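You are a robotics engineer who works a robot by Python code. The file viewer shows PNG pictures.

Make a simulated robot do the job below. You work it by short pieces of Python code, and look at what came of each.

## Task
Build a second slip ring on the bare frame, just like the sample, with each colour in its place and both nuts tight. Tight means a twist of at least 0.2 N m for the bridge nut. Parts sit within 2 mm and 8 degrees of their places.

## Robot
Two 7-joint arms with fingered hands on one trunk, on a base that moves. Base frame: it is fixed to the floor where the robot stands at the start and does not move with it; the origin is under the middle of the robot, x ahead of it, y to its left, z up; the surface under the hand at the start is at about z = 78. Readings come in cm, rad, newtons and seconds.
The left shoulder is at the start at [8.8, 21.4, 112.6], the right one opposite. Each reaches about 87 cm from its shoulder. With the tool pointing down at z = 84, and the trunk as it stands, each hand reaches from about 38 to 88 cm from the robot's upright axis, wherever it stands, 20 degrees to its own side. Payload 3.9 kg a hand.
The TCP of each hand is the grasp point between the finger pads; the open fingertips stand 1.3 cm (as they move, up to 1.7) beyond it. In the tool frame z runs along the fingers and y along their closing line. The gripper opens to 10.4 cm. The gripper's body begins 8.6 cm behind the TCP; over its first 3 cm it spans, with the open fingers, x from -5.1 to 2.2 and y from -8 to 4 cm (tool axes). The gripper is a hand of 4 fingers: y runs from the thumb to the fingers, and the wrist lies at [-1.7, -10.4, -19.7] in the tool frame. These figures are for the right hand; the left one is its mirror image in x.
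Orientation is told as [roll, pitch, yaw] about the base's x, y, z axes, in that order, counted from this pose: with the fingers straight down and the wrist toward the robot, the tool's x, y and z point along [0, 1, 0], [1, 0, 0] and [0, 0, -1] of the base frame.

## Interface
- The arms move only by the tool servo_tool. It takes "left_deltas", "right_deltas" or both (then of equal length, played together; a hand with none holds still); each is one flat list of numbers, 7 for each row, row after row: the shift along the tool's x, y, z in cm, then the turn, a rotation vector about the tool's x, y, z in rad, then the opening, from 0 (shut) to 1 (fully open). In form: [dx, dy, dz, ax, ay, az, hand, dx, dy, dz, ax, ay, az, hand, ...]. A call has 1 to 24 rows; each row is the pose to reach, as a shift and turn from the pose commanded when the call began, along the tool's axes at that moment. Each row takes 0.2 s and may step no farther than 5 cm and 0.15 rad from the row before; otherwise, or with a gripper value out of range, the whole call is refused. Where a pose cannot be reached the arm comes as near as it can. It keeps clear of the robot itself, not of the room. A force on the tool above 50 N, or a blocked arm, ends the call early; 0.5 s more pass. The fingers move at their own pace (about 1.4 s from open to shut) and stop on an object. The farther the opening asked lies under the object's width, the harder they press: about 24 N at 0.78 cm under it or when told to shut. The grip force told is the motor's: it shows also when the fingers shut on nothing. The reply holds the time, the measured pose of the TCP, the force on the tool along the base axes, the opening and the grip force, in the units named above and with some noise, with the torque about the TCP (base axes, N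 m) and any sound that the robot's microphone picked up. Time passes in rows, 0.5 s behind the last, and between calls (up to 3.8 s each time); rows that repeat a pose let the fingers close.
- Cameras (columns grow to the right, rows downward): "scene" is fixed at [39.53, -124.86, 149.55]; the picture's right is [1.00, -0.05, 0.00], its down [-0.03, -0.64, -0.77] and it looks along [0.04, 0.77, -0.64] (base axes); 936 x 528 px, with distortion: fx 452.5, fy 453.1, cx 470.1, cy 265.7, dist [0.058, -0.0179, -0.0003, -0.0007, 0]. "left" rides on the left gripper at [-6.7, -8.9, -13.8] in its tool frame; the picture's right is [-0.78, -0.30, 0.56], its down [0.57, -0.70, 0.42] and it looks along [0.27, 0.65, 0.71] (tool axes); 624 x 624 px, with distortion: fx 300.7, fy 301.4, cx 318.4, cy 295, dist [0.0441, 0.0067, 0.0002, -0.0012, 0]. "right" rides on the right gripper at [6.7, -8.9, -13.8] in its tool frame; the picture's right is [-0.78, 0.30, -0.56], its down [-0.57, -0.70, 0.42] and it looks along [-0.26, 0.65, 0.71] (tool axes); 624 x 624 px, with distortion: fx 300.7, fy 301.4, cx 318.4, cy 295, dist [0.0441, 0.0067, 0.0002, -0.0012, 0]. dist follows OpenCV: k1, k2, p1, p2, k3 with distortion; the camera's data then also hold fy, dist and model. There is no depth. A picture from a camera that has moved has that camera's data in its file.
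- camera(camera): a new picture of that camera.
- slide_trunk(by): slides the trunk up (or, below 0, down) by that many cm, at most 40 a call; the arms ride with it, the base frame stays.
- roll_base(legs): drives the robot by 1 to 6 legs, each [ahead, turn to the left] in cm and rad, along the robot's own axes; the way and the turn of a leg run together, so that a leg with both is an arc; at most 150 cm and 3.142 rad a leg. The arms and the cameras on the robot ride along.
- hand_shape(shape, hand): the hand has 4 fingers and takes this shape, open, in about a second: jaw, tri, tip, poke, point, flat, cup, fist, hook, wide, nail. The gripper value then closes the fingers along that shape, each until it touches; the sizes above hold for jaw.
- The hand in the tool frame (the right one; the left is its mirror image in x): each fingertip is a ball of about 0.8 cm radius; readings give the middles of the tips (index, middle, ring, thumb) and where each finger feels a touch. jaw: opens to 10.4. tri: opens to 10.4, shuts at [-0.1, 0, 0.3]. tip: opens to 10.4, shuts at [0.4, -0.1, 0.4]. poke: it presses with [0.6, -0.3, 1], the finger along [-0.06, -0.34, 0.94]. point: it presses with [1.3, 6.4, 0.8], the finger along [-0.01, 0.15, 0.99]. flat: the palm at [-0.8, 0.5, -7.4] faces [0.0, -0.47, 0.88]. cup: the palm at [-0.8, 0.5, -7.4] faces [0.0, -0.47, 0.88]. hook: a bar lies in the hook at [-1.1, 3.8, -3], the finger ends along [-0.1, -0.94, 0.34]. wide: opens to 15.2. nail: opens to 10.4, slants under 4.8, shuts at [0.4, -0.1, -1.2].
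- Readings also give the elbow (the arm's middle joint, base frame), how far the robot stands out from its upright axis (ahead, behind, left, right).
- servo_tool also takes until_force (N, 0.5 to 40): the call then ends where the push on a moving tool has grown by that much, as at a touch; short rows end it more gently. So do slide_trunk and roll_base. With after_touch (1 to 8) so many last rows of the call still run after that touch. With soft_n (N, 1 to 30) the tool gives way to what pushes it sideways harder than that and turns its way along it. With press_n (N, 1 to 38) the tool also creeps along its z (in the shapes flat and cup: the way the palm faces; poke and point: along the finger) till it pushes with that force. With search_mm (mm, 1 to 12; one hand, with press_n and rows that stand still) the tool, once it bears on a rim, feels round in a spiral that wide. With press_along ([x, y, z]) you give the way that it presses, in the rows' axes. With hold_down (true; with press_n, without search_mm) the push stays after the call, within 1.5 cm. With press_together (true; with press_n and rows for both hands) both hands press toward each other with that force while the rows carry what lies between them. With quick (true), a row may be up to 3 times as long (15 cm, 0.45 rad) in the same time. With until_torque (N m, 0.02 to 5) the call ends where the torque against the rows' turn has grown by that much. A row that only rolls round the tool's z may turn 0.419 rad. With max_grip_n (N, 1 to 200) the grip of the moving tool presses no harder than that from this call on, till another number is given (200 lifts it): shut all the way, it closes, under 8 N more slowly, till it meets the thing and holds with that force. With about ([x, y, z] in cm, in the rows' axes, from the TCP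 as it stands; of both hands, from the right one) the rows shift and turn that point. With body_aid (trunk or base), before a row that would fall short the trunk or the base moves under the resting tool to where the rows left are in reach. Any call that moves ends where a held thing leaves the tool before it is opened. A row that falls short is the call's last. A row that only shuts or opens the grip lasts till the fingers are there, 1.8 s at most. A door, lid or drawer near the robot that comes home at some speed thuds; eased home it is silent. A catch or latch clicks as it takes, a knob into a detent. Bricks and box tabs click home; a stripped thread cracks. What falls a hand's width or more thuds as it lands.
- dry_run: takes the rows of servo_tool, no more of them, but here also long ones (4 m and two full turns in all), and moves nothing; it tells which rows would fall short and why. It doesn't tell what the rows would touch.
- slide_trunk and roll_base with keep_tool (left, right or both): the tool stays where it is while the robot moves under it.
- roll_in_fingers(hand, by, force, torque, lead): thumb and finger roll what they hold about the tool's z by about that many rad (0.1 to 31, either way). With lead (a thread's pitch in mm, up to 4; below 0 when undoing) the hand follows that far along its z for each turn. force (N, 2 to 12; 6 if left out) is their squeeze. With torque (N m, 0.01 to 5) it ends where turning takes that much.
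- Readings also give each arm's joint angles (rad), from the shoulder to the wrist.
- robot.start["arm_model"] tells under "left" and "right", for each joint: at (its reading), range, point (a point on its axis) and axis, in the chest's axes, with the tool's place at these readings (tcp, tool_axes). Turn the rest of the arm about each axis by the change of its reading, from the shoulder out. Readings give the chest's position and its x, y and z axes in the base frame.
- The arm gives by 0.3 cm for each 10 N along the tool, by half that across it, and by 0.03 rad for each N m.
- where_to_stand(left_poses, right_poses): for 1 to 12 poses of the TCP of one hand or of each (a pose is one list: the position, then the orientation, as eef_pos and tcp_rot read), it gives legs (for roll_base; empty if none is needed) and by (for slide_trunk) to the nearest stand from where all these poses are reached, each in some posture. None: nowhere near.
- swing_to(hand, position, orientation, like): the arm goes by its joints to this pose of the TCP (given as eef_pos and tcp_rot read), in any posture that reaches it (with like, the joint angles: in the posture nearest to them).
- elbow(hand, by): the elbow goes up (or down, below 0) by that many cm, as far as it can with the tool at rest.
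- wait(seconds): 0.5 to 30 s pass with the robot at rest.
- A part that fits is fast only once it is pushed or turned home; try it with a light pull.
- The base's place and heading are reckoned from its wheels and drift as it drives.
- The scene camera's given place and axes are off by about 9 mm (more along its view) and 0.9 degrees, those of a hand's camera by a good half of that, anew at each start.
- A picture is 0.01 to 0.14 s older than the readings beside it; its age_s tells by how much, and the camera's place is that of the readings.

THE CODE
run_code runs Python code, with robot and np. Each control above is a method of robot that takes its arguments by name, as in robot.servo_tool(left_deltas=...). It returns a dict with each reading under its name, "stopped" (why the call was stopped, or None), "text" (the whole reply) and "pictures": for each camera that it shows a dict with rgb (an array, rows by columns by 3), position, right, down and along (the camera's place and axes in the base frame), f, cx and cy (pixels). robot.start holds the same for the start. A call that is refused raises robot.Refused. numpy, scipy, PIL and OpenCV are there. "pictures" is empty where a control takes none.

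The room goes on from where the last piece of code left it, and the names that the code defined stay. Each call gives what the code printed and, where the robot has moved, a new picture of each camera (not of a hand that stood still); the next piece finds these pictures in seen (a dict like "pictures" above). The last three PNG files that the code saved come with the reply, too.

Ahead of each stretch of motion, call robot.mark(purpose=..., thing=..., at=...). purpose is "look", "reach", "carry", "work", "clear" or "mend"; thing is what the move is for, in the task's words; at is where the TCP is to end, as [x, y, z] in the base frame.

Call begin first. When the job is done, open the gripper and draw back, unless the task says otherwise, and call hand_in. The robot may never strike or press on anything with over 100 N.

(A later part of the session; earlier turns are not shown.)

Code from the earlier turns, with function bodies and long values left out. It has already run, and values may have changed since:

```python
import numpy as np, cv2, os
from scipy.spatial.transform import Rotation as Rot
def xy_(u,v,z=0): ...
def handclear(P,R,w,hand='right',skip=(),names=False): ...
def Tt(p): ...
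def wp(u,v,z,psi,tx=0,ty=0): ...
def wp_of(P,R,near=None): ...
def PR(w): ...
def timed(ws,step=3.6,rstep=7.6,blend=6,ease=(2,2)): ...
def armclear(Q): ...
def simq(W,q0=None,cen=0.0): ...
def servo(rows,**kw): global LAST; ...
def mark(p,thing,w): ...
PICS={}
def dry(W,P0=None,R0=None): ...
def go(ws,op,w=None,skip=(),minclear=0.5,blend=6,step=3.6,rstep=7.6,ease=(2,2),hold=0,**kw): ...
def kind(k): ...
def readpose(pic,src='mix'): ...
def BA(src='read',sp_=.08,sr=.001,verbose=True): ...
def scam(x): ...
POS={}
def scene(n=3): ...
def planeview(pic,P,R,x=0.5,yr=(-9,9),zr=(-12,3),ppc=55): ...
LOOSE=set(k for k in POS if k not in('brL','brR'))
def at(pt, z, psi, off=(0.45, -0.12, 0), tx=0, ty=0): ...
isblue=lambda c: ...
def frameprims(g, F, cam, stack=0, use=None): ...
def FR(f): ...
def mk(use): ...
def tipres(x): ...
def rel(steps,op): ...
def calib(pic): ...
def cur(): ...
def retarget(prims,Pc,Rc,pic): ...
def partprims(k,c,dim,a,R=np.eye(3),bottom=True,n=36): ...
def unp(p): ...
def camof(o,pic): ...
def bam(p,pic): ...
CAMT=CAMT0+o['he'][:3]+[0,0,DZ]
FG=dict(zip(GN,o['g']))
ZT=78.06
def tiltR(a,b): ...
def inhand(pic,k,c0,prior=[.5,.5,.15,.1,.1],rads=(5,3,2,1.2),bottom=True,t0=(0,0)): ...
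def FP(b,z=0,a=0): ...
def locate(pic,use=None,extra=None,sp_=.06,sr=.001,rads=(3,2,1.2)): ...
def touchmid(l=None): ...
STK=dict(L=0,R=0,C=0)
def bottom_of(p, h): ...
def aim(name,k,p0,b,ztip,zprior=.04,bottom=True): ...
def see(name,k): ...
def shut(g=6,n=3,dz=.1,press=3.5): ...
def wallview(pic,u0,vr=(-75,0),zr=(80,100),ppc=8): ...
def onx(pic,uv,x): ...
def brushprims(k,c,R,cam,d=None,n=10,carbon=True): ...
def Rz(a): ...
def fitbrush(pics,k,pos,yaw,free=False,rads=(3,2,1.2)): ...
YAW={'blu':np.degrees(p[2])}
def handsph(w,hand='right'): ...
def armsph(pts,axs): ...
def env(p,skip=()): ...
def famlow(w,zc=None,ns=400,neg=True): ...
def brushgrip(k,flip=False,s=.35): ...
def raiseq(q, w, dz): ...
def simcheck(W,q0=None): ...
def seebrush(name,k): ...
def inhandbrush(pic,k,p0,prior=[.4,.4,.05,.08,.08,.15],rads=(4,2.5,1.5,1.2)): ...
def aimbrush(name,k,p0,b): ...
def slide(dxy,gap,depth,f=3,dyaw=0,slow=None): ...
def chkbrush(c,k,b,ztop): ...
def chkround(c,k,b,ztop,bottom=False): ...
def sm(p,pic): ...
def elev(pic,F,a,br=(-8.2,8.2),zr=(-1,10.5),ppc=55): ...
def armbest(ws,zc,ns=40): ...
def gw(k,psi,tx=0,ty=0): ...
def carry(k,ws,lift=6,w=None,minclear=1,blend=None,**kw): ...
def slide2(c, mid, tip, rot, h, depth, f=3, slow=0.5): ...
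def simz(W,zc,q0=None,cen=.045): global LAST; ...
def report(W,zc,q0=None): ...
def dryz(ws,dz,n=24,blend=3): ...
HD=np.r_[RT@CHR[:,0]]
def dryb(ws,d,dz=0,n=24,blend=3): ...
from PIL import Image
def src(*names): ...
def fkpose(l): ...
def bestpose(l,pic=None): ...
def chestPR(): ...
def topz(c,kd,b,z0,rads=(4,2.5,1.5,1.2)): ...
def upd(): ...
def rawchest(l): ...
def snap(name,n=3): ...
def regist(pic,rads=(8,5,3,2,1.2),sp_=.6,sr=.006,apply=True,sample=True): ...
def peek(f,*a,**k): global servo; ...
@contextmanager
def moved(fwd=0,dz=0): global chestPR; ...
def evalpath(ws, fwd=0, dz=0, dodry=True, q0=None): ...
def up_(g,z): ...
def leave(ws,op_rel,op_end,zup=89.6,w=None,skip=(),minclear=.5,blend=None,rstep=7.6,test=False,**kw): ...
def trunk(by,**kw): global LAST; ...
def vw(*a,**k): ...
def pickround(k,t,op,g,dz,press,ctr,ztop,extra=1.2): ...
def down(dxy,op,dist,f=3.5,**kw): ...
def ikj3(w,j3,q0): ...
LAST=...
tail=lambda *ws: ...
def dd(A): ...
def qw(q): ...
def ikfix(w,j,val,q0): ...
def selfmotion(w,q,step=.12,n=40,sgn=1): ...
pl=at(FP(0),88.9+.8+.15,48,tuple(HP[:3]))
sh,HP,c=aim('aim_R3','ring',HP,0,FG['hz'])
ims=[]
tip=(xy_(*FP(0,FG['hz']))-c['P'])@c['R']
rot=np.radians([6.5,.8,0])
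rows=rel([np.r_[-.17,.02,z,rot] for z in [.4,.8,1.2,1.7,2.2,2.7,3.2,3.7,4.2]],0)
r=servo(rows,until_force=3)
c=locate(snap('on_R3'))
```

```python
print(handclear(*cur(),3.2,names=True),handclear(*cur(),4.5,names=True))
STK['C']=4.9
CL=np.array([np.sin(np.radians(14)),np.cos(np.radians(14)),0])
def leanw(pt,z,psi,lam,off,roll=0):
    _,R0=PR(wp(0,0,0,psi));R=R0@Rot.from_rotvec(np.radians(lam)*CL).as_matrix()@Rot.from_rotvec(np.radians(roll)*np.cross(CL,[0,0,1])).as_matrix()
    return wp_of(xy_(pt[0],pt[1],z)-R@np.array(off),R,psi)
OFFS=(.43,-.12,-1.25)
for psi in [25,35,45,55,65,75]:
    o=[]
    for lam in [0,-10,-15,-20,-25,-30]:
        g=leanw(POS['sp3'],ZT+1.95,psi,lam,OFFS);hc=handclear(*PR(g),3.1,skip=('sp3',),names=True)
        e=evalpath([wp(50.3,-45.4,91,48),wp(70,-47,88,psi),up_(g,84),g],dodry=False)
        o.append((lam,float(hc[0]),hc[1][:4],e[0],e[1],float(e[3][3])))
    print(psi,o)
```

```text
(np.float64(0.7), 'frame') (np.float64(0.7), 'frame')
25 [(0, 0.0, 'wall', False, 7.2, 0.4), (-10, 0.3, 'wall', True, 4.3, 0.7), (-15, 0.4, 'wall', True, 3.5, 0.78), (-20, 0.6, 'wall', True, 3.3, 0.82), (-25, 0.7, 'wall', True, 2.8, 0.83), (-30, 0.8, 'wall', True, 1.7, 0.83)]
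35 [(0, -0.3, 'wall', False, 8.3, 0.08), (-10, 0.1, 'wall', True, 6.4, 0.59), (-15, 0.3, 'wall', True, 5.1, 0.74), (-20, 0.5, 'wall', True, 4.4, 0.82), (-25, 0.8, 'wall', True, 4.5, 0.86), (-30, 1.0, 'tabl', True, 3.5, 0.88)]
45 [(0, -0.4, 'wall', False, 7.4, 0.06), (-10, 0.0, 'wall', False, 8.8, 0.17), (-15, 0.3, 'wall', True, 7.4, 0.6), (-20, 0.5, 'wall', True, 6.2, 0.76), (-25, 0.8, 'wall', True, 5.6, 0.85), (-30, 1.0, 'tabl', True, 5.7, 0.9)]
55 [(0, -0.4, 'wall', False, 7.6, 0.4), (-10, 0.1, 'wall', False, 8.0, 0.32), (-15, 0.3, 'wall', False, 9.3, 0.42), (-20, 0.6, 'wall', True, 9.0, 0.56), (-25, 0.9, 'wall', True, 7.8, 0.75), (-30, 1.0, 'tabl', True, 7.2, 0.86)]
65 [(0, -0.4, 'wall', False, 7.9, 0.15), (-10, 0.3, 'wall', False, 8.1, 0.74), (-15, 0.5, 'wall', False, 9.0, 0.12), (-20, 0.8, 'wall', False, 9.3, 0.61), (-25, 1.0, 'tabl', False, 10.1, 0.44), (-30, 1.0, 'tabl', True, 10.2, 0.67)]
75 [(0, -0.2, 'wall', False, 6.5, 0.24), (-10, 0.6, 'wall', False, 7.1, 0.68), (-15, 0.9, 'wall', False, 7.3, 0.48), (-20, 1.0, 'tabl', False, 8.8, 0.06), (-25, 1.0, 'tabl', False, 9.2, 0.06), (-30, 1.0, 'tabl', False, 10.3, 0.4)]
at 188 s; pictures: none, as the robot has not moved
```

```python
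HOV=wp(50.2,-45.4,92,50)
Lp=lambda psi,z:wp(50,-40.4,z,psi);Rp=lambda psi,z:wp(49.9,-50.3,z,psi);Cp=lambda psi,z:wp(50.2,-45.4,z,psi)
def pp(g,place,zv=91,via=None):
    u=up_(g,zv);v=[] if via is None else via
    return [HOV]+v+[u,g,u]+v[::-1]+place+[up_(place[-1],92)]
gsp3=leanw(POS['sp3'],ZT+1.95,55,-25,OFFS)
TASKS={
 'sp1':pp(gw('sp1',110),[Lp(60,91),Lp(60,84)],93,[wp(57,-25,94,90)]),
 'grn':pp(gw('grn',110,0,-10),[Lp(-20,91),Lp(-20,85)],92,[wp(56,-28,93,60)]),
 'sp3':pp(gsp3,[leanw(FP(-5),90,45,-25,OFFS),leanw(FP(-5),85,45,-25,OFFS)],88),
 'disc2':pp(gw('disc2',45),[Cp(48,90),Cp(48,84.5)],88),
 'ring2':pp(gw('ring2',-70),[Cp(48,90),Cp(48,85)],90,[wp(66,-45,93,0),wp(80,-40,92,-65)]),
 'sp2':pp(gw('sp2',75),[Lp(60,91),Lp(60,85)],97,[wp(62,-22,98,70)]),
 'blu':pp(gw('blu',56),[Rp(165,91),Rp(165,85.3)],90,[wp(52,-32,92,70)]),
 'disc1':pp(gw('disc1',110),[Cp(60,90),Cp(60,86)],95,[wp(60,-22,96,85)]),
 'or1':pp(gw('or1',-45),[Rp(32,91),Rp(32,86)],98,[wp(66,-36,100,0)]),
 'bridge':pp(gw('bridge',166),[Cp(165,91),Cp(165,86)],90,[wp(42,-38,92,130)]),
 'nut1':pp(gw('nut1',10),[Rp(32,91),Rp(32,87)],88),
}
def startq(fwd,dz):
    sh=np.r_[np.array(HD[:2])*fwd,dz,0,0,0];w0=wp_of(*cur(),50)
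    pre=timed([w0+sh,HOV],ease=(0,0))
    with moved(fwd,dz): return simq(np.vstack([pre]+[pre[-1:]]*3),None,.045)[0][-1],pre-sh,sh
def evaltask(ws,fwd,dz,dodry=False):
    q,pre,sh=startq(fwd,dz);D=timed(ws,blend=3,ease=(0,0))
    with moved(fwd,dz): Q,ok=simq(D,q,.045);cl,nm,sc,el=armclear(Q)
    t=''
    if dodry:
        A=np.vstack([pre[-1:],(D-sh)[np.linspace(0,len(D)-1,min(23,len(D))).round().astype(int)]]);t=dry(A);t='' if t.startswith('every') else t[28:100]
    return ('ok' if ok.all() else 'NO')+' %.1f%s j4 %.2f-%.2f'%(cl.min(),nm[cl.argmin()][:2],Q[:,3].min(),Q[:,3].max())+' '+t
for fwd in [8,13,18]:
    for dz in [-2,2,8]:
        print('--',fwd,124+dz,{k:evaltask(ws,fwd,dz) for k,ws in TASKS.items()})
```

```text
-- 8 122 {'sp1': 'NO 2.1si j4 1.39-2.48 ', 'grn': 'NO 3.6ca j4 1.62-2.48 ', 'sp3': 'NO 8.7ca j4 1.17-2.48 ', 'disc2': 'NO 6.6ca j4 1.41-2.48 ', 'ring2': 'NO 0.9si j4 0.41-2.48 ', 'sp2': 'NO 4.0ca j4 0.41-2.48 ', 'blu': 'ok 5.4si j4 1.94-2.48 ', 'disc1': 'ok 2.9si j4 0.45-2.46 ', 'or1': 'NO 0.1si j4 0.41-2.48 ', 'bridge': 'NO 6.1si j4 1.96-2.48 ', 'nut1': 'NO 11.5pr j4 1.13-2.48 '}
-- 8 126 {'sp1': 'ok 1.6si j4 1.28-2.43 ', 'grn': 'ok 3.6ca j4 1.52-2.48 ', 'sp3': 'NO 8.9ca j4 1.04-2.48 ', 'disc2': 'ok 6.5ca j4 1.30-2.43 ', 'ring2': 'NO -0.1si j4 0.34-2.39 ', 'sp2': 'NO 2.1wa j4 0.06-2.41 ', 'blu': 'ok 5.1si j4 1.88-2.42 ', 'disc1': 'NO 2.7ca j4 0.36-2.40 ', 'or1': 'NO -1.5si j4 0.21-2.42 ', 'bridge': 'ok 6.1si j4 1.90-2.48 ', 'nut1': 'ok 13.2pr j4 1.00-2.44 '}
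-- 8 132 {'sp1': 'ok 1.1si j4 1.06-2.30 ', 'grn': 'ok 3.6ca j4 1.32-2.32 ', 'sp3': 'ok 9.9ca j4 0.71-2.34 ', 'disc2': 'ok 6.4ca j4 1.08-2.30 ', 'ring2': 'NO 2.5si j4 0.36-2.26 ', 'sp2': 'NO 2.3ca j4 0.06-2.30 ', 'blu': 'ok 4.8si j4 1.75-2.29 ', 'disc1': 'NO 2.4ca j4 0.06-2.28 ', 'or1': 'NO -2.6si j4 0.06-2.30 ', 'bridge': 'ok 6.1si j4 1.78-2.36 ', 'nut1': 'ok 15.3pr j4 0.65-2.30 '}
-- 13 122 {'sp1': 'NO 2.2si j4 1.59-2.48 ', 'grn': 'NO 3.6ca j4 1.76-2.48 ', 'sp3': 'NO 8.5fr j4 1.25-2.48 ', 'disc2': 'NO 6.5ca j4 1.49-2.48 ', 'ring2': 'NO 2.3si j4 0.86-2.48 ', 'sp2': 'NO 4.0ca j4 0.98-2.48 ', 'blu': 'NO 6.0si j4 1.98-2.48 ', 'disc1': 'ok 3.2ca j4 1.01-2.48 ', 'or1': 'NO 4.7si j4 0.96-2.48 ', 'bridge': 'NO 5.3si j4 1.99-2.48 ', 'nut1': 'NO 11.6pr j4 1.11-2.48 '}
-- 13 126 {'sp1': 'ok 1.7si j4 1.49-2.45 ', 'grn': 'NO 3.6ca j4 1.66-2.48 ', 'sp3': 'NO 9.1ca j4 1.13-2.48 ', 'disc2': 'ok 6.4ca j4 1.38-2.43 ', 'ring2': 'ok -0.3si j4 0.66-2.43 ', 'sp2': 'ok 4.0ca j4 0.79-2.45 ', 'blu': 'ok 4.3si j4 1.92-2.45 ', 'disc1': 'ok 3.2ca j4 0.83-2.42 ', 'or1': 'ok 0.1si j4 0.67-2.45 ', 'bridge': 'NO 6.1si j4 1.93-2.48 ', 'nut1': 'ok 13.5pr j4 0.96-2.43 '}
-- 13 132 {'sp1': 'ok 0.9si j4 1.31-2.33 ', 'grn': 'ok 3.6ca j4 1.48-2.39 ', 'sp3': 'ok 10.0ca j4 0.85-2.36 ', 'disc2': 'ok 6.4ca j4 1.18-2.31 ', 'ring2': 'NO -1.5si j4 0.27-2.30 ', 'sp2': 'NO 3.0ca j4 0.30-2.33 ', 'blu': 'ok 4.0si j4 1.80-2.32 ', 'disc1': 'NO 3.0ca j4 0.06-2.30 ', 'or1': 'NO -2.3si j4 0.34-2.33 ', 'bridge': 'ok 6.1si j4 1.85-2.44 ', 'nut1': 'ok 15.3pr j4 0.55-2.30 '}
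-- 18 122 {'sp1': 'NO 2.0si j4 1.76-2.48 ', 'grn': 'NO 3.6ca j4 1.88-2.48 ', 'sp3': 'NO 7.6fr j4 1.30-2.48 ', 'disc2': 'ok 6.4ca j4 1.55-2.47 ', 'ring2': 'ok 1.3si j4 1.09-2.47 ', 'sp2': 'NO 4.0ca j4 1.22-2.48 ', 'blu': 'NO 5.8si j4 2.01-2.48 ', 'disc1': 'ok 3.2ca j4 1.27-2.48 ', 'or1': 'NO 5.4si j4 1.22-2.48 ', 'bridge': 'NO 4.1si j4 2.08-2.48 ', 'nut1': 'ok 11.7pr j4 1.04-2.45 '}
-- 18 126 {'sp1': 'ok 1.4si j4 1.66-2.45 ', 'grn': 'NO 3.6ca j4 1.78-2.48 ', 'sp3': 'ok 9.5ca j4 1.18-2.48 ', 'disc2': 'ok 6.4ca j4 1.44-2.41 ', 'ring2': 'ok -1.1si j4 0.95-2.41 ', 'sp2': 'ok 4.0ca j4 1.09-2.45 ', 'blu': 'ok 4.2si j4 1.94-2.48 ', 'disc1': 'ok 3.2ca j4 1.13-2.43 ', 'or1': 'ok 0.3si j4 0.98-2.46 ', 'bridge': 'NO 5.5si j4 1.96-2.48 ', 'nut1': 'ok 14.1fr j4 0.88-2.38 '}
-- 18 132 {'sp1': 'ok 0.5si j4 1.49-2.33 ', 'grn': 'ok 3.6ca j4 1.60-2.44 ', 'sp3': 'ok 10.3ca j4 0.91-2.33 ', 'disc2': 'ok 6.4ca j4 1.24-2.29 ', 'ring2': 'ok -3.7si j4 0.66-2.29 ', 'sp2': 'ok 4.0ca j4 0.80-2.33 ', 'blu': 'ok 3.3si j4 1.82-2.35 ', 'disc1': 'ok 3.2ca j4 0.84-2.31 ', 'or1': 'ok -3.1si j4 0.65-2.35 ', 'bridge': 'NO 6.1si j4 1.90-2.48 ', 'nut1': 'NO 14.7wa j4 0.35-2.26 '}
at 188 s; pictures: none, as the robot has not moved
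```

```python
TASKS['ring2']=pp(gw('ring2',-70),[Cp(48,90),Cp(48,85)],84,[wp(66,-47,91,10),wp(80,-42,86,-60)])
for fwd in [13,16,18]:
    for dz in [0,7]:
        print('--',fwd,124+dz)
        for k,ws in TASKS.items():
            if k in('disc2','disc1','nut1'): continue
            print('   ',k,evaltask(ws,fwd,dz,True))
```

```text
-- 13 124
    sp1 ok 1.9si j4 1.54-2.48 
    grn NO 3.6ca j4 1.71-2.48 
    sp3 NO 9.0ca j4 1.19-2.48 
    ring2 ok 0.1si j4 0.67-2.47 
    sp2 ok 4.0ca j4 0.89-2.48 
    blu ok 4.4si j4 1.96-2.48 
    or1 ok 1.7si j4 0.79-2.48 
    bridge NO 6.1si j4 1.96-2.48  row 11, 12, 13, 16, 17, 18 (row 11: joint 1, 4 at its end (1 is at the 
-- 13 131
    sp1 ok 1.0si j4 1.34-2.35 
    grn ok 3.6ca j4 1.51-2.42 
    sp3 ok 9.8ca j4 0.91-2.39  row 24 (row 24: the arm would meet the robot's body; short by 2.9 cm an
    ring2 NO -3.4si j4 0.21-2.32  row 12 (row 12: the arm is stretched; short by 0.9 cm and 0.0 rad; anot
    sp2 NO 3.5ca j4 0.43-2.35 
    blu ok 4.0si j4 1.82-2.34 
    or1 ok -2.3si j4 0.26-2.35 
    bridge ok 6.1si j4 1.87-2.47 
-- 16 124
    sp1 NO 1.8si j4 1.65-2.48 
    grn NO 3.6ca j4 1.79-2.48 
    sp3 NO 8.9fr j4 1.23-2.48  row 21, 22, 23, 24 (row 21: the arm would meet the robot's body; short 
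    ring2 ok -0.5si j4 0.86-2.46 
    sp2 NO 4.0ca j4 1.06-2.48 
    blu NO 5.5si j4 1.97-2.48 
    or1 ok 3.9si j4 1.02-2.48 
    bridge NO 5.1si j4 2.03-2.48  row 10, 11, 12, 13, 16, 17, 18, 19, 20 (row 10: joint 1, 4 at its end (
-- 16 131
    sp1 ok 0.7si j4 1.46-2.35 
    grn ok 3.6ca j4 1.59-2.45 
    sp3 ok 10.0ca j4 0.95-2.37  row 22, 23, 24 (row 22: the arm would meet the robot's body; short by 2
    ring2 ok -3.0si j4 0.44-2.32 
    sp2 ok 4.0ca j4 0.71-2.35 
    blu ok 3.6si j4 1.84-2.36 
    or1 ok -2.7si j4 0.56-2.37 
    bridge NO 6.1si j4 1.90-2.48 
-- 18 124
    sp1 ok 1.7si j4 1.71-2.48 
    grn NO 3.6ca j4 1.83-2.48  row 18, 19, 20, 21, 22, 23, 24 (row 18: joint 1, 4 at its end (1 is at 
    sp3 NO 8.8fr j4 1.24-2.48  row 21, 22, 23, 24 (row 21: the arm would meet the robot's body; short 
    ring2 ok -1.1si j4 0.96-2.44 
    sp2 ok 4.0ca j4 1.16-2.48 
    blu NO 5.7si j4 1.98-2.48 
    or1 NO 3.9si j4 1.12-2.48 
    bridge NO 4.7si j4 2.00-2.48  row 10, 11, 12, 13, 14, 15, 16, 17, 18, 19 (row 10: joint 1, 4 at its e
-- 18 131
    sp1 ok 0.6si j4 1.52-2.35 
    grn ok 3.6ca j4 1.64-2.47  row 21 (row 21: the arm would meet the robot's body; short by 1.1 cm an
    sp3 ok 10.1ca j4 0.97-2.36 
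    ring2 ok -3.3si j4 0.61-2.31 
    sp2 ok 4.0ca j4 0.86-2.35 
    blu ok 3.4si j4 1.84-2.37 
    or1 ok -2.6si j4 0.72-2.37 
    bridge NO 6.1si j4 1.92-2.48  row 12, 17 (row 12: joint 1, 4 at its end (1 is at the shoulder); short
at 188 s; pictures: scene
```

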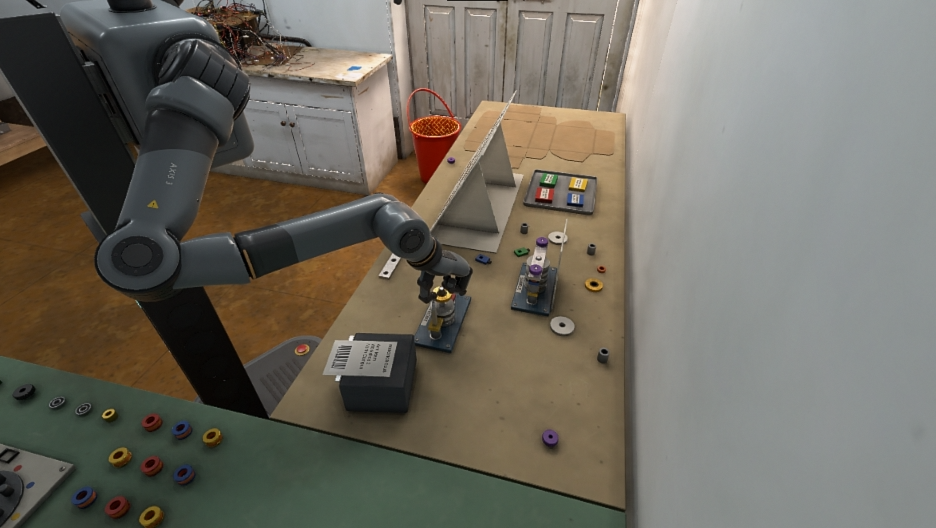

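```python
for psi,lam in [(35,-22),(40,-22),(40,-25),(45,-25)]:
    g=leanw(POS['sp3'],ZT+1.95,psi,lam,OFFS);h=up_(g,g[2]+2.6)
    print(psi,lam,g.round(1),handclear(*PR(g),3.1,skip=('sp3',),names=True),handclear(*PR(g),3.1,skip=('sp3','wall','table'),names=True))
    for pp_ in [psi,60,75]:
        pl=leanw(FP(-5),89.5+1.95,pp_,lam,OFFS);lo=up_(pl,pl[2]-3.7)
        w0=wp_of(*cur())
        A=timed([w0,up_(w0,90.6),up_(g,87),g,up_(g,87),up_(pl,pl[2]+.5),lo],blend=2,ease=(0,0))
        print('    place',pp_,dd(np.vstack([w0,A]))[:90],simcheck(A),[float(handclear(*PR(up_(pl,pl[2]-d)),3.1,names=True)[0]) for d in (0,2,3,3.7,4.5)])
```

```text
35 -22 [ 83.8 -47.9  79.   36.   -5.2 -21.4] (np.float64(0.6), 'wall') (np.float64(5.1), 'sample')
    place 35 every row is in reach (5.0, 'card', True, array([-0.97,  0.22,  0.35,  2.35,  0.06, -0.8 ,  0.15])) [2.6, 1.3, 1.1, 0.6, -0.1]
    place 60 every row is in reach (4.9, 'card', True, array([-1.08,  0.36,  0.49,  2.34,  0.73, -0.63, -0.49])) [2.6, 1.3, 0.8, 0.3, -0.1]
    place 75 every row is in reach (4.9, 'card', True, array([-1.08,  0.43,  0.61,  2.28,  1.21, -0.7 , -0.98])) [2.6, 1.3, 0.4, -0.2, -0.6]
40 -22 [ 83.8 -47.8  79.   41.   -5.2 -21.4] (np.float64(0.6), 'wall') (np.float64(6.5), 'sample')
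    place 40 every row is in reach (5.8, 'card', True, array([-0.99,  0.22,  0.38,  2.35,  0.18, -0.75,  0.02])) [2.6, 1.3, 1.1, 0.6, -0.1]
    place 60 every row is in reach (5.7, 'card', True, array([-1.08,  0.37,  0.49,  2.34,  0.73, -0.62, -0.49])) [2.6, 1.3, 0.8, 0.3, -0.1]
    place 75 every row is in reach (5.7, 'card', True, array([-1.08,  0.43,  0.61,  2.28,  1.21, -0.7 , -0.98])) [2.6, 1.3, 0.4, -0.2, -0.6]
40 -25 [ 83.9 -47.9  79.1  41.3  -5.9 -24.3] (np.float64(0.8), 'wall') (np.float64(6.2), 'sample')
    place 40 every row is in reach (5.5, 'card', True, array([-0.98,  0.19,  0.36,  2.35,  0.08, -0.73,  0.03])) [2.6, 1.3, 1.1, 0.6, -0.1]
    place 60 every row is in reach (5.5, 'card', True, array([-1.08,  0.33,  0.46,  2.34,  0.65, -0.59, -0.49])) [2.6, 1.3, 0.7, 0.3, -0.1]
    place 75 every row is in reach (5.5, 'card', True, array([-1.08,  0.39,  0.59,  2.3 ,  1.17, -0.67, -1.01])) [2.6, 1.3, 0.4, -0.2, -0.6]
45 -25 [ 83.9 -47.8  79.1  46.3  -5.9 -24.3] (np.float64(0.8), 'wall') (np.float64(7.4), 'disc2')
    place 45 every row is in reach (6.3, 'card', True, array([-1.  ,  0.21,  0.38,  2.35,  0.21, -0.69, -0.11])) [2.6, 1.3, 1.1, 0.6, -0.1]
    place 60 every row is in reach (6.3, 'card', True, array([-1.08,  0.33,  0.46,  2.34,  0.65, -0.59, -0.49])) [2.6, 1.3, 0.7, 0.3, -0.1]
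    place 75 every row is in reach (6.3, 'card', True, array([-1.08,  0.39,  0.59,  2.3 ,  1.17, -0.67, -1.01])) [2.6, 1.3, 0.4, -0.2, -0.6]
at 188 s; pictures: scene
```

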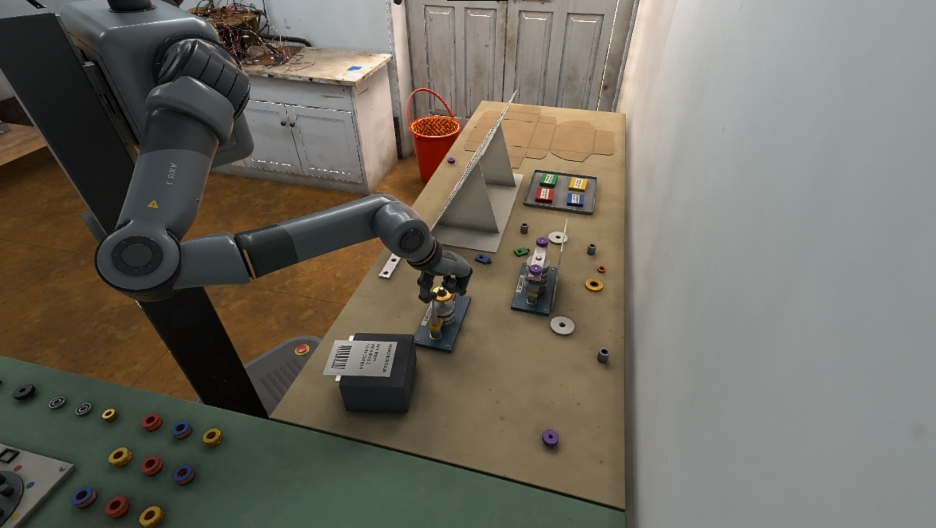

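```python
gS=leanw(POS['sp3'],ZT+1.95,40,-25,OFFS);hS=up_(gS,gS[2]+2.6);hS[0]-=.3
v1=gS.copy();v1[:3]=[80,-47.8,88]
mark('reach','grey spacer',gS)
r=leave([v1,hS],.44,.30,skip=('sp3',),w=3.2)
print(upd())
X_,t=see('hov_sp3','sp3')
s=scene(4);_=topz(s,'ring',0,4.9)
```

```text
rows 15 clear (np.float64(1.1), 'wall')
every row is in reach arm (5.7, 'card', True, array([-0.03,  0.89,  0.26,  0.99,  0.67, -0.54, -0.29]))
t 192.8 wp [ 83.89 -47.86  81.44  41.42  -6.02 -24.24] F [-0.5, 0.1, 0.1] T [-0.02, -0.01, 0.0] open 3.21 grip 0.1 stopped None
   q [-0.035, 0.913, 0.223, 0.986, 0.696, -0.518, -0.279] elbow [ 36. -57. 107.] chestz 123.97 tips [[0.86, 2.32, -1.18], [-1.19, -0.4, -4.49], [-3.04, -0.73, -5.38], [0.2, -2.48, -1.28]]
   extra {"right joints allow a turn about the tool's z of": [1.745, -0.524]}
   arm clear [np.float64(5.83872226967976), 'card']
(21, array([-19.11, -37.19]), np.float64(0.7265))
sp3 at [ 83.32 -47.36  80.46] was [ 83.12 -47.33  80.46] [1.01 0.61] 58 0.16 tool [ 1.14 -0.14  0.72]
ring top [4.86] 50 80 0.27
at 193 s; pictures: scene, right, a.png
```

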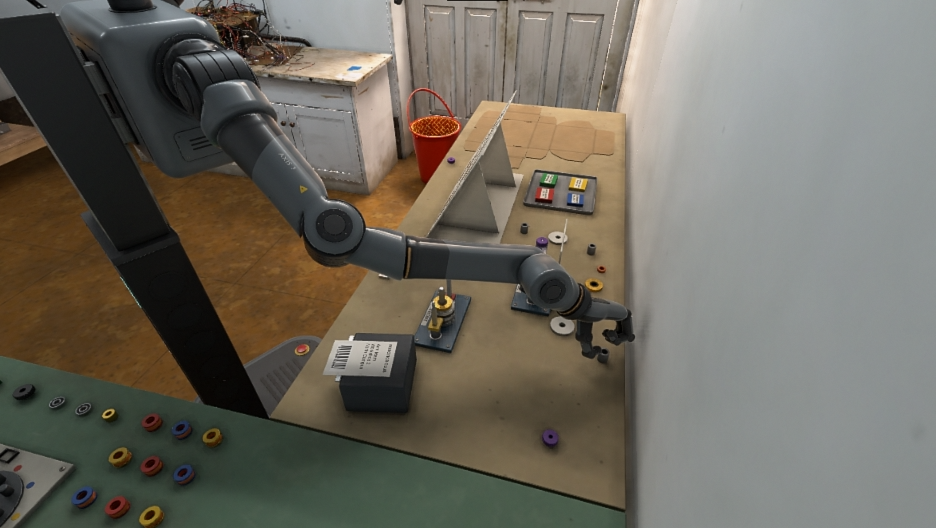

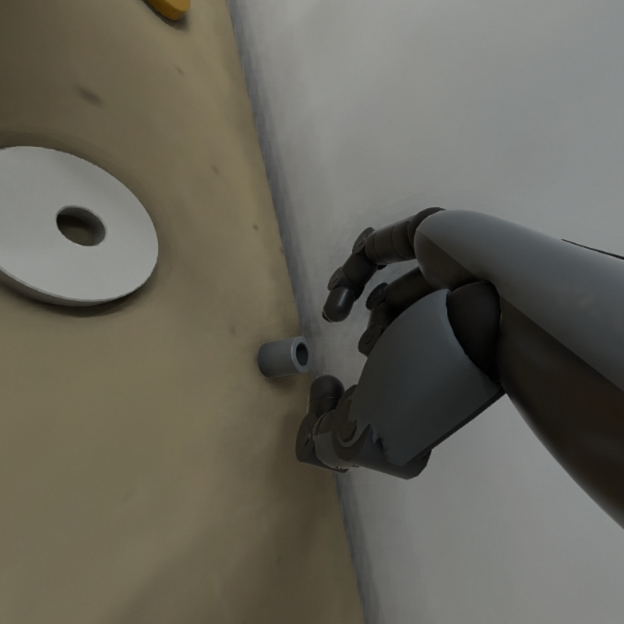

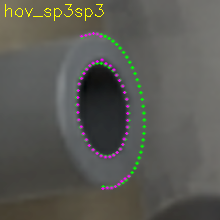

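```python
c=calib(PICS['hov_sp3'])
gp=xy_(83.24,-47.35,80.46-.47);d=(gp-c['P'])@c['R']-np.array([.42,-.1,-1.25]);print(d.round(2),Tt(c['R']@d).round(2))
dn=c['R'].T@np.array([0,0,-1.]);dz=d@dn;lat=d-dz*dn
r=servo(rel([lat*min(1,(i+1)/2)+dn*dz*f for i,f in enumerate([.2,.45,.7,.9,1.])],.3),until_force=3)
assert not r['stopped']
r=servo(rel([[0,0,0]]*3,0),max_grip_n=5)
c=calib(snap('in_sp3'));upT=c['R'].T@np.array([0,0,1.]);print(upT.round(3))
t0=np.array([-np.arcsin(-upT[1]),0]);
from scipy.optimize import least_squares
t0=least_squares(lambda a:tiltR(*a)[:,2]-upT if tiltR.__code__.co_argcount==2 else tiltR(a)[:,2]-upT,[0,0]).x;print(np.degrees(t0))
top=np.array([.42,-.1,-1.25])+upT*.47
HP,inf,im=inhand(PICS['in_sp3'],'sp',top,prior=[.3,.3,.05,.1,.1],t0=t0);print(top.round(2),HP[:3].round(2),np.degrees(HP[3:]).round(1),inf['n'],round(inf['rms'],2));Image.fromarray(im).save('a.png')
```

```text
[ 0.97 -0.14  2.37] [ 0.16  0.01 -2.56]
t 194.3 wp [ 83.8  -47.85  78.95  41.42  -5.9  -24.24] F [-0.6, -0.1, 0.1] T [-0.06, 0.0, 0.01] open 3.21 grip 0.1 stopped None
   q [0.023, 0.892, 0.183, 0.881, 0.721, -0.456, -0.328] elbow [ 37. -56. 106.] chestz 123.97 tips [[0.86, 2.32, -1.18], [-1.19, -0.4, -4.49], [-3.04, -0.73, -5.38], [0.2, -2.48, -1.28]]
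   extra {"right joints allow a turn about the tool's z of": [1.571, -0.349]}
t 196.2 wp [ 83.79 -47.84  78.99  41.42  -6.02 -24.24] F [-0.8, 0.6, 0.2] T [0.01, 0.02, -0.03] open 1.36 grip 5.3 stopped None
   q [0.021, 0.892, 0.183, 0.883, 0.721, -0.456, -0.326] elbow [ 37. -56. 106.] chestz 123.97 tips [[0.82, 1.19, -1.25], [-1.11, -0.51, -5.39], [-3.04, -0.58, -6.06], [-0.02, -1.73, -1.34]]
   extra {'left_mean force': [0.01, 0.23, 0.03], 'right_mean force': [-0.15, 0.1, 0.17], 'right_touch': [[0.67, 0.72, -1.23], None, None, [0.1, -1.17, -1.17]], "right joints allow a turn about the tool's z of": [1.571, -0.349]}
[-0.408  0.105 -0.907]
[ 6.20066274 24.11683914]
[ 0.23 -0.05 -1.68] [ 0.02 -0.04 -1.67] [ 5.5 21.1] 66 0.15
at 196 s; pictures: scene, right, a.png
```

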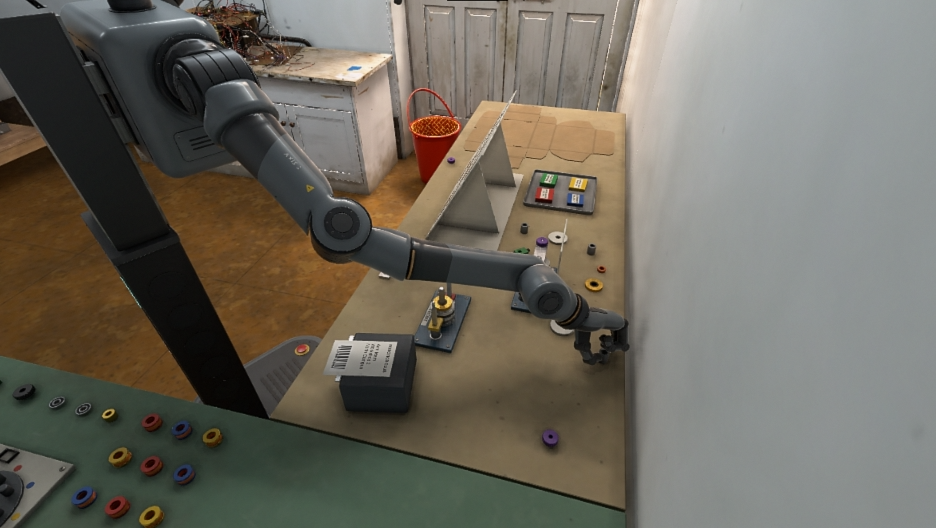

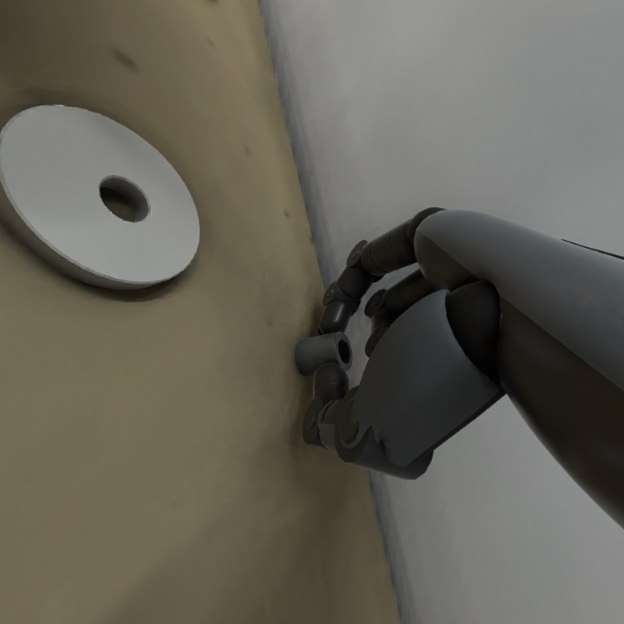

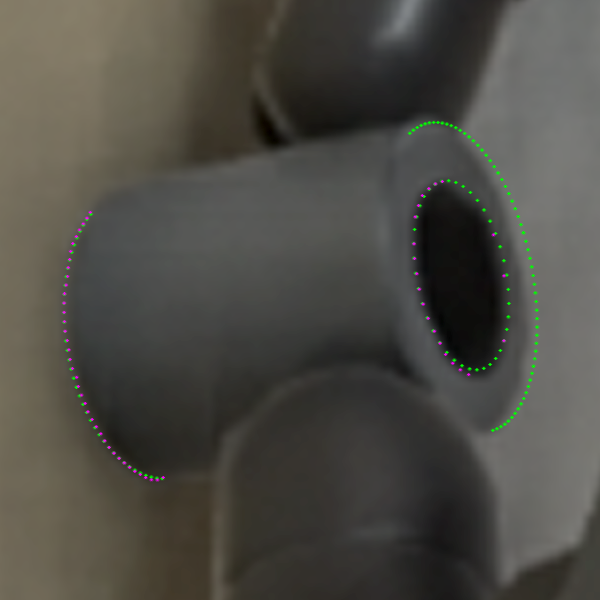

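```python
def raycorr(p,h=None):
    # slide the fitted part along the view ray till its axis passes through the middle of the two touches
    t=LAST['right_touch'];m=(np.array(t[0])+np.array(t[3]))/2
    ax=bottom_of(p,1.)-p[:3];ray=p[:3]-CAMT;ray/=np.linalg.norm(ray)
    A=np.c_[ray,ax];s_=np.linalg.lstsq(A,m-p[:3],rcond=None)[0]
    return s_[0],ray,m
s_,ray,m=raycorr(HP);print(s_,m)
HP[:3]+=ray*s_*.8;bt=bottom_of(HP,2.4);print(HP[:3].round(2),bt.round(2))
P0,R0=cur();pl=wp_of(xy_(*FP(-5)[:2],89.55)-R0@bt,R0,40);print(pl.round(2))
w0=wp_of(P0,R0,40);v1=w0.copy();v1[:3]=[82.5,-47.9,86];v2=pl.copy();v2[:3]+=[7,0,1.2]
mark('carry','grey spacer',up_(pl,pl[2]-3.7));LOOSE.discard('sp3')
r=go([v1,v2,pl],0,blend=[4,4],minclear=.4,skip=('table',))
sh,HP2,c=aim('aim_sp3','sp',HP,-5,FG['tz'])
s_,ray,m=raycorr(HP2);print(s_,m)
```

```text
-0.23807917842028553 [ 0.385 -0.225 -1.2  ]
[ 0.11 -0.14 -1.81] [ 0.97 -0.37  0.42]
[ 50.48 -50.62  90.37  41.41  -6.02 -24.21]
rows 13 clear (np.float64(0.9), 'wall') every row is in reach arm (5.5, 'card', True, array([-1.03,  0.25,  0.4 ,  2.44,  0.14, -0.79,  0.06]))
t 199.2 wp [ 50.6  -50.44  90.29  41.48  -6.02 -24.29] F [0.2, 0.0, -0.7] T [0.0, -0.01, 0.01] open 1.37 grip 5.2 stopped None
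   q [-1.033, 0.258, 0.396, 2.44, 0.133, -0.794, 0.077] elbow [  6. -71. 108.] chestz 123.97 tips [[0.82, 1.19, -1.25], [-1.03, -0.38, -5.64], [-3.03, -0.46, -6.35], [0.07, -1.75, -1.27]]
   extra {'right_touch': [[0.58, 0.72, -1.2], None, None, [0.08, -1.11, -1.19]], "right joints allow a turn about the tool's z of": [0.349, -5.236]}
   arm clear [np.float64(14.874653907672997), 'printer']
locate aim_sp3 [-0.11 -0.1  -0.02] [0.0002 0.0001 0.0002] 181 0.29
part [ 0.16 -0.19 -1.78] [ 7.2 24.7] 86 0.21 under [ 1.19 -0.49  0.45] tip [ 1.29 -0.46  1.27] shift [0.1  0.03 0.82] touch [[0.58, 0.72, -1.2], None, None, [0.08, -1.11, -1.19]]
0.12628364923954627 [ 0.33  -0.195 -1.195]
at 199 s; pictures: scene, right, a.png
```

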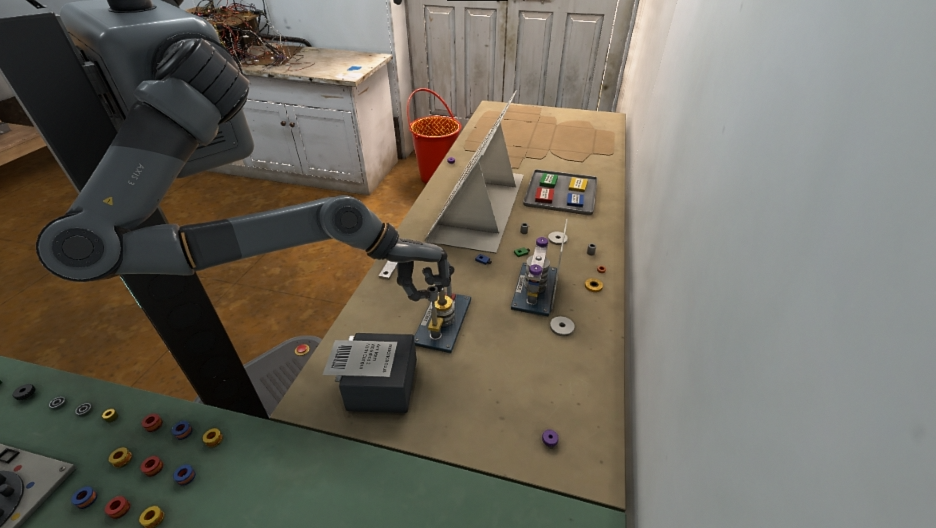

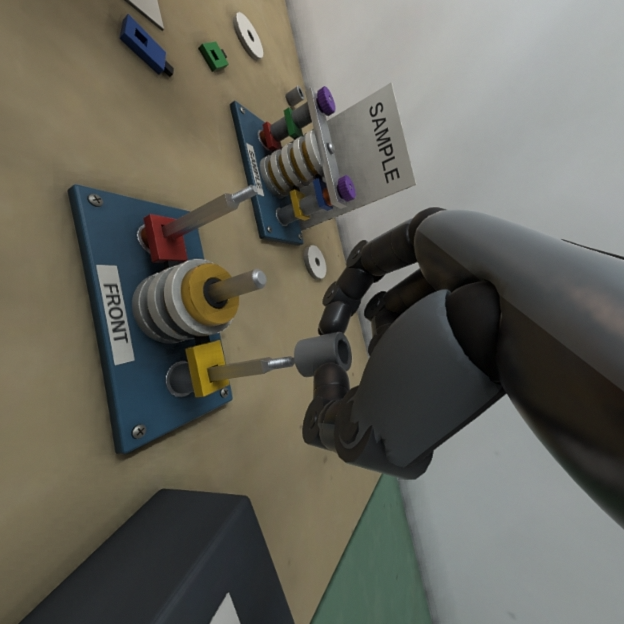

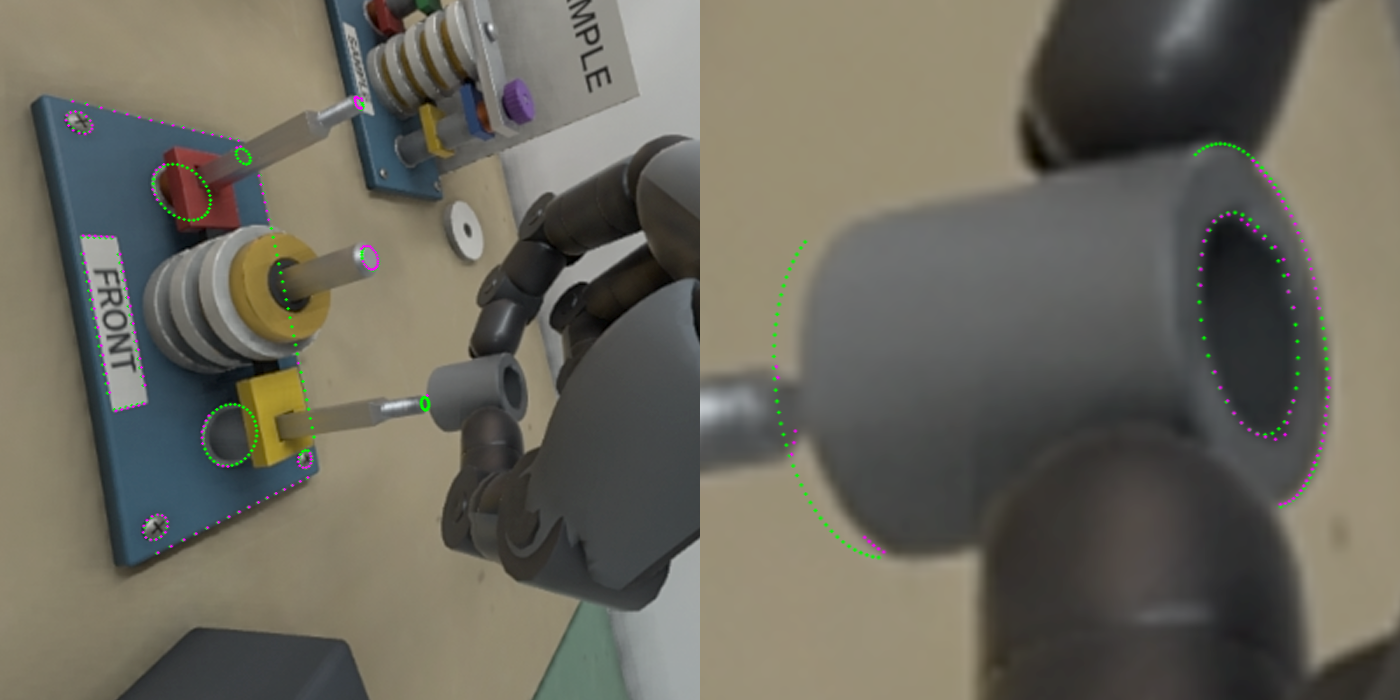

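```python
dn=c['R'].T@np.array([0,0,-1.]);lat=np.array([-.11,.04,.055])
r=servo(rel([lat+dn*z for z in [.5,.95,1.4,1.9,2.4,2.9,3.4,3.9]],0),until_force=3)
c=locate(snap('on_sp3'));Image.fromarray(vw(c,xy_(*FP(-4,7)),12,900)).save('a.png')
```

```text
t 201.2 wp [ 50.67 -50.55  86.32  41.48  -5.9  -24.29] F [-0.1, 0.8, 0.2] T [-0.01, 0.02, 0.0] open 1.37 grip 5.1 stopped None
   q [-0.99, 0.218, 0.346, 2.335, 0.072, -0.719, 0.059] elbow [  6. -70. 107.] chestz 123.97 tips [[0.82, 1.19, -1.25], [-1.03, -0.38, -5.64], [-3.03, -0.46, -6.35], [0.07, -1.75, -1.27]]
   extra {'right_touch': [[0.61, 0.71, -1.14], None, None, [0.07, -1.05, -1.25]], "right joints allow a turn about the tool's z of": [0.349, -4.363]}
locate on_sp3 [-0.11 -0.05  0.06] [0.0006 0.0001 0.0001] 169 0.26
at 201 s; pictures: scene, right, a.png
```

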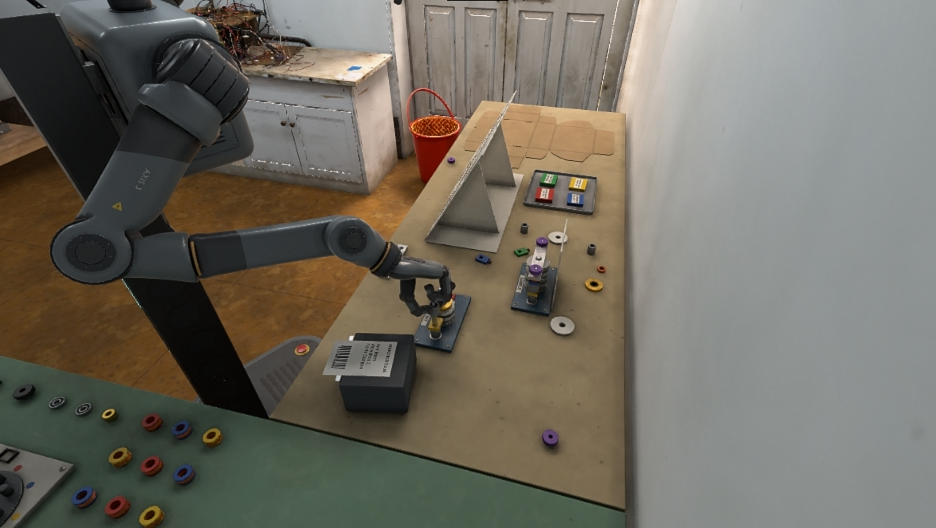

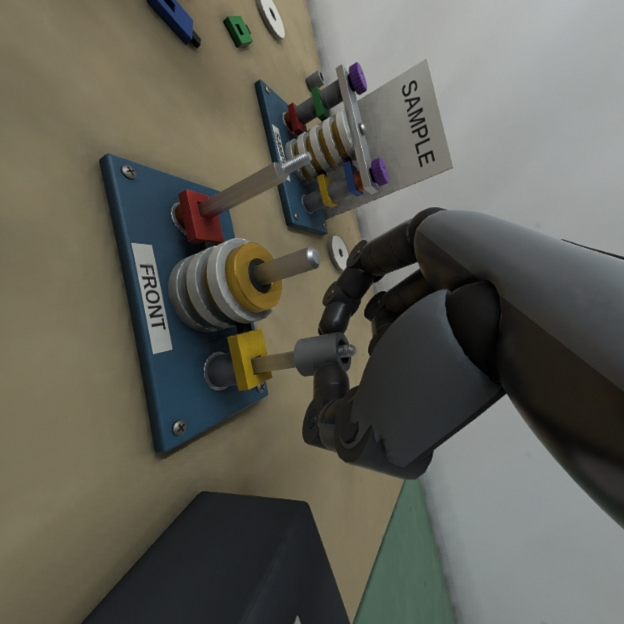

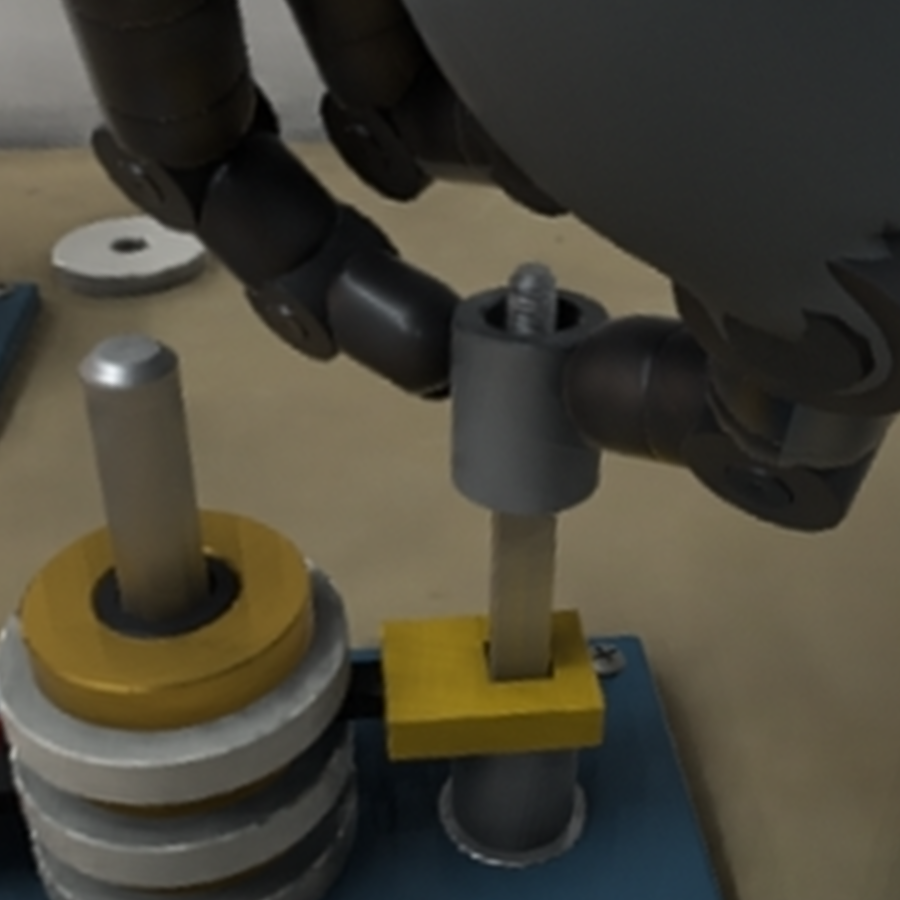

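```python
STK['R']=5.7
def detail(ws,fwd,dz,w=3.2,skip=(),blend=3):
    q,pre,sh=startq(fwd,dz);D=timed(ws,blend=blend,ease=(0,0))
    with moved(fwd,dz): Q,ok=simq(D,q,.045);cl,nm,sc,el=armclear(Q)
    return D,Q,ok,cl,nm
for dz in [4,7]:
  for psi in [80,95,110,125,140]:
    g=gw('sp1',psi);D,Q,ok,cl,nm=detail([HOV,wp(58,-30,92,(50+psi)/2+15),wp(62,-18,88,psi),up_(g,84),g],13,dz)
    hc=min(handclear(*PR(x),3.2,skip=('sp1','table'),names=True) for x in D)
    print(dz,'sp1',psi,ok.all(),'arm min',cl.min().round(1),nm[cl.argmin()],D[cl.argmin()].round(0)[:4],'end',cl[-1].round(1),nm[-1],'hand',hc,handclear(*PR(g),3.2,skip=('sp1','table'),names=True))
print(POS['grn'],YAW['grn'],brushgrip('grn'))
for psi in [96,106,116]:
    for lam in [0,-10,-20,-30,10]:
        g=leanw(brushgrip('grn'),ZT+.75,psi,lam,OFFS);D,Q,ok,cl,nm=detail([HOV,wp(58,-28,92,psi),up_(g,86),g],13,7)
        print('grn',psi,lam,ok.all(),cl[-1].round(1),nm[-1],handclear(*PR(g),3.0,skip=('grn','table','sp1'),names=True),handclear(*PR(up_(g,g[2]+6)),3.0,skip=('grn','table','sp1'),names=True))
```

```text
4 sp1 80 True arm min -1.6 sign [62. -9. 82. 80.] end -1.0 sign hand (np.float64(1.4), 'sign') (np.float64(2.8), 'grn')
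4 sp1 95 True arm min -0.2 sign [62. -8. 82. 95.] end 0.6 sign hand (np.float64(2.3), 'grn') (np.float64(2.3), 'grn')
4 sp1 110 True arm min 1.3 sign [ 62.  -8.  82. 110.] end 1.5 sign hand (np.float64(2.5), 'grn') (np.float64(2.5), 'grn')
4 sp1 125 True arm min 1.6 sign [ 62.  -8.  79. 125.] end 1.6 sign hand (np.float64(2.2), 'signbase') (np.float64(2.2), 'signbase')
4 sp1 140 True arm min 1.0 sign [ 62.  -8.  79. 140.] end 1.0 sign hand (np.float64(1.5), 'strut') (np.float64(1.5), 'strut')
7 sp1 80 True arm min -1.8 sign [62. -9. 82. 80.] end -1.4 sign hand (np.float64(1.4), 'sign') (np.float64(2.8), 'grn')
7 sp1 95 True arm min -0.5 sign [62. -8. 82. 95.] end 0.3 sign hand (np.float64(2.3), 'grn') (np.float64(2.3), 'grn')
7 sp1 110 True arm min 0.8 sign [ 62.  -8.  79. 110.] end 0.8 sign hand (np.float64(2.5), 'grn') (np.float64(2.5), 'grn')
7 sp1 125 True arm min 0.8 sign [ 62.  -8.  79. 125.] end 0.8 sign hand (np.float64(2.2), 'signbase') (np.float64(2.2), 'signbase')
7 sp1 140 True arm min 0.2 sign [ 62.  -8.  79. 140.] end 0.2 sign hand (np.float64(1.5), 'strut') (np.float64(1.5), 'strut')
[ 61.94652588 -18.27574455  78.86      ] 39.99057499190684 [ 62.21467844 -18.05081299]
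grn 96 0 True 2.1 card (np.float64(-0.2), 'sample') (np.float64(2.1), 'sample')
grn 96 -10 True 4.1 sample (np.float64(-0.3), 'sample') (np.float64(2.4), 'sample')
grn 96 -20 True 3.8 sign (np.float64(-0.4), 'sample') (np.float64(2.5), 'sample')
grn 96 -30 True 3.5 sign (np.float64(-0.4), 'sample') (np.float64(2.6), 'sample')
grn 96 10 True -0.7 card (np.float64(-0.7), 'card') (np.float64(1.6), 'sample')
grn 106 0 True 0.5 card (np.float64(-0.3), 'sample') (np.float64(1.5), 'sample')
grn 106 -10 True 3.0 card (np.float64(-0.4), 'sample') (np.float64(1.8), 'sample')
grn 106 -20 True 3.6 sample (np.float64(-0.6), 'sample') (np.float64(1.9), 'sample')
grn 106 -30 True 4.2 sample (np.float64(-0.8), 'sample') (np.float64(1.9), 'sample')
grn 106 10 True -1.8 card (np.float64(-1.8), 'card') (np.float64(1.2), 'sample')
grn 116 0 True -0.8 card (np.float64(-0.8), 'card') (np.float64(1.1), 'sample')
grn 116 -10 True 1.2 card (np.float64(-0.4), 'sample') (np.float64(1.2), 'sample')
grn 116 -20 True 2.7 sample (np.float64(-0.6), 'sample') (np.float64(1.4), 'sample')
grn 116 -30 True 2.4 sample (np.float64(-0.8), 'sample') (np.float64(1.4), 'sample')
grn 116 10 True -2.5 card (np.float64(-2.5), 'card') (np.float64(1.2), 'sample')
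at 201 s; pictures: none, as the robot has not moved
```

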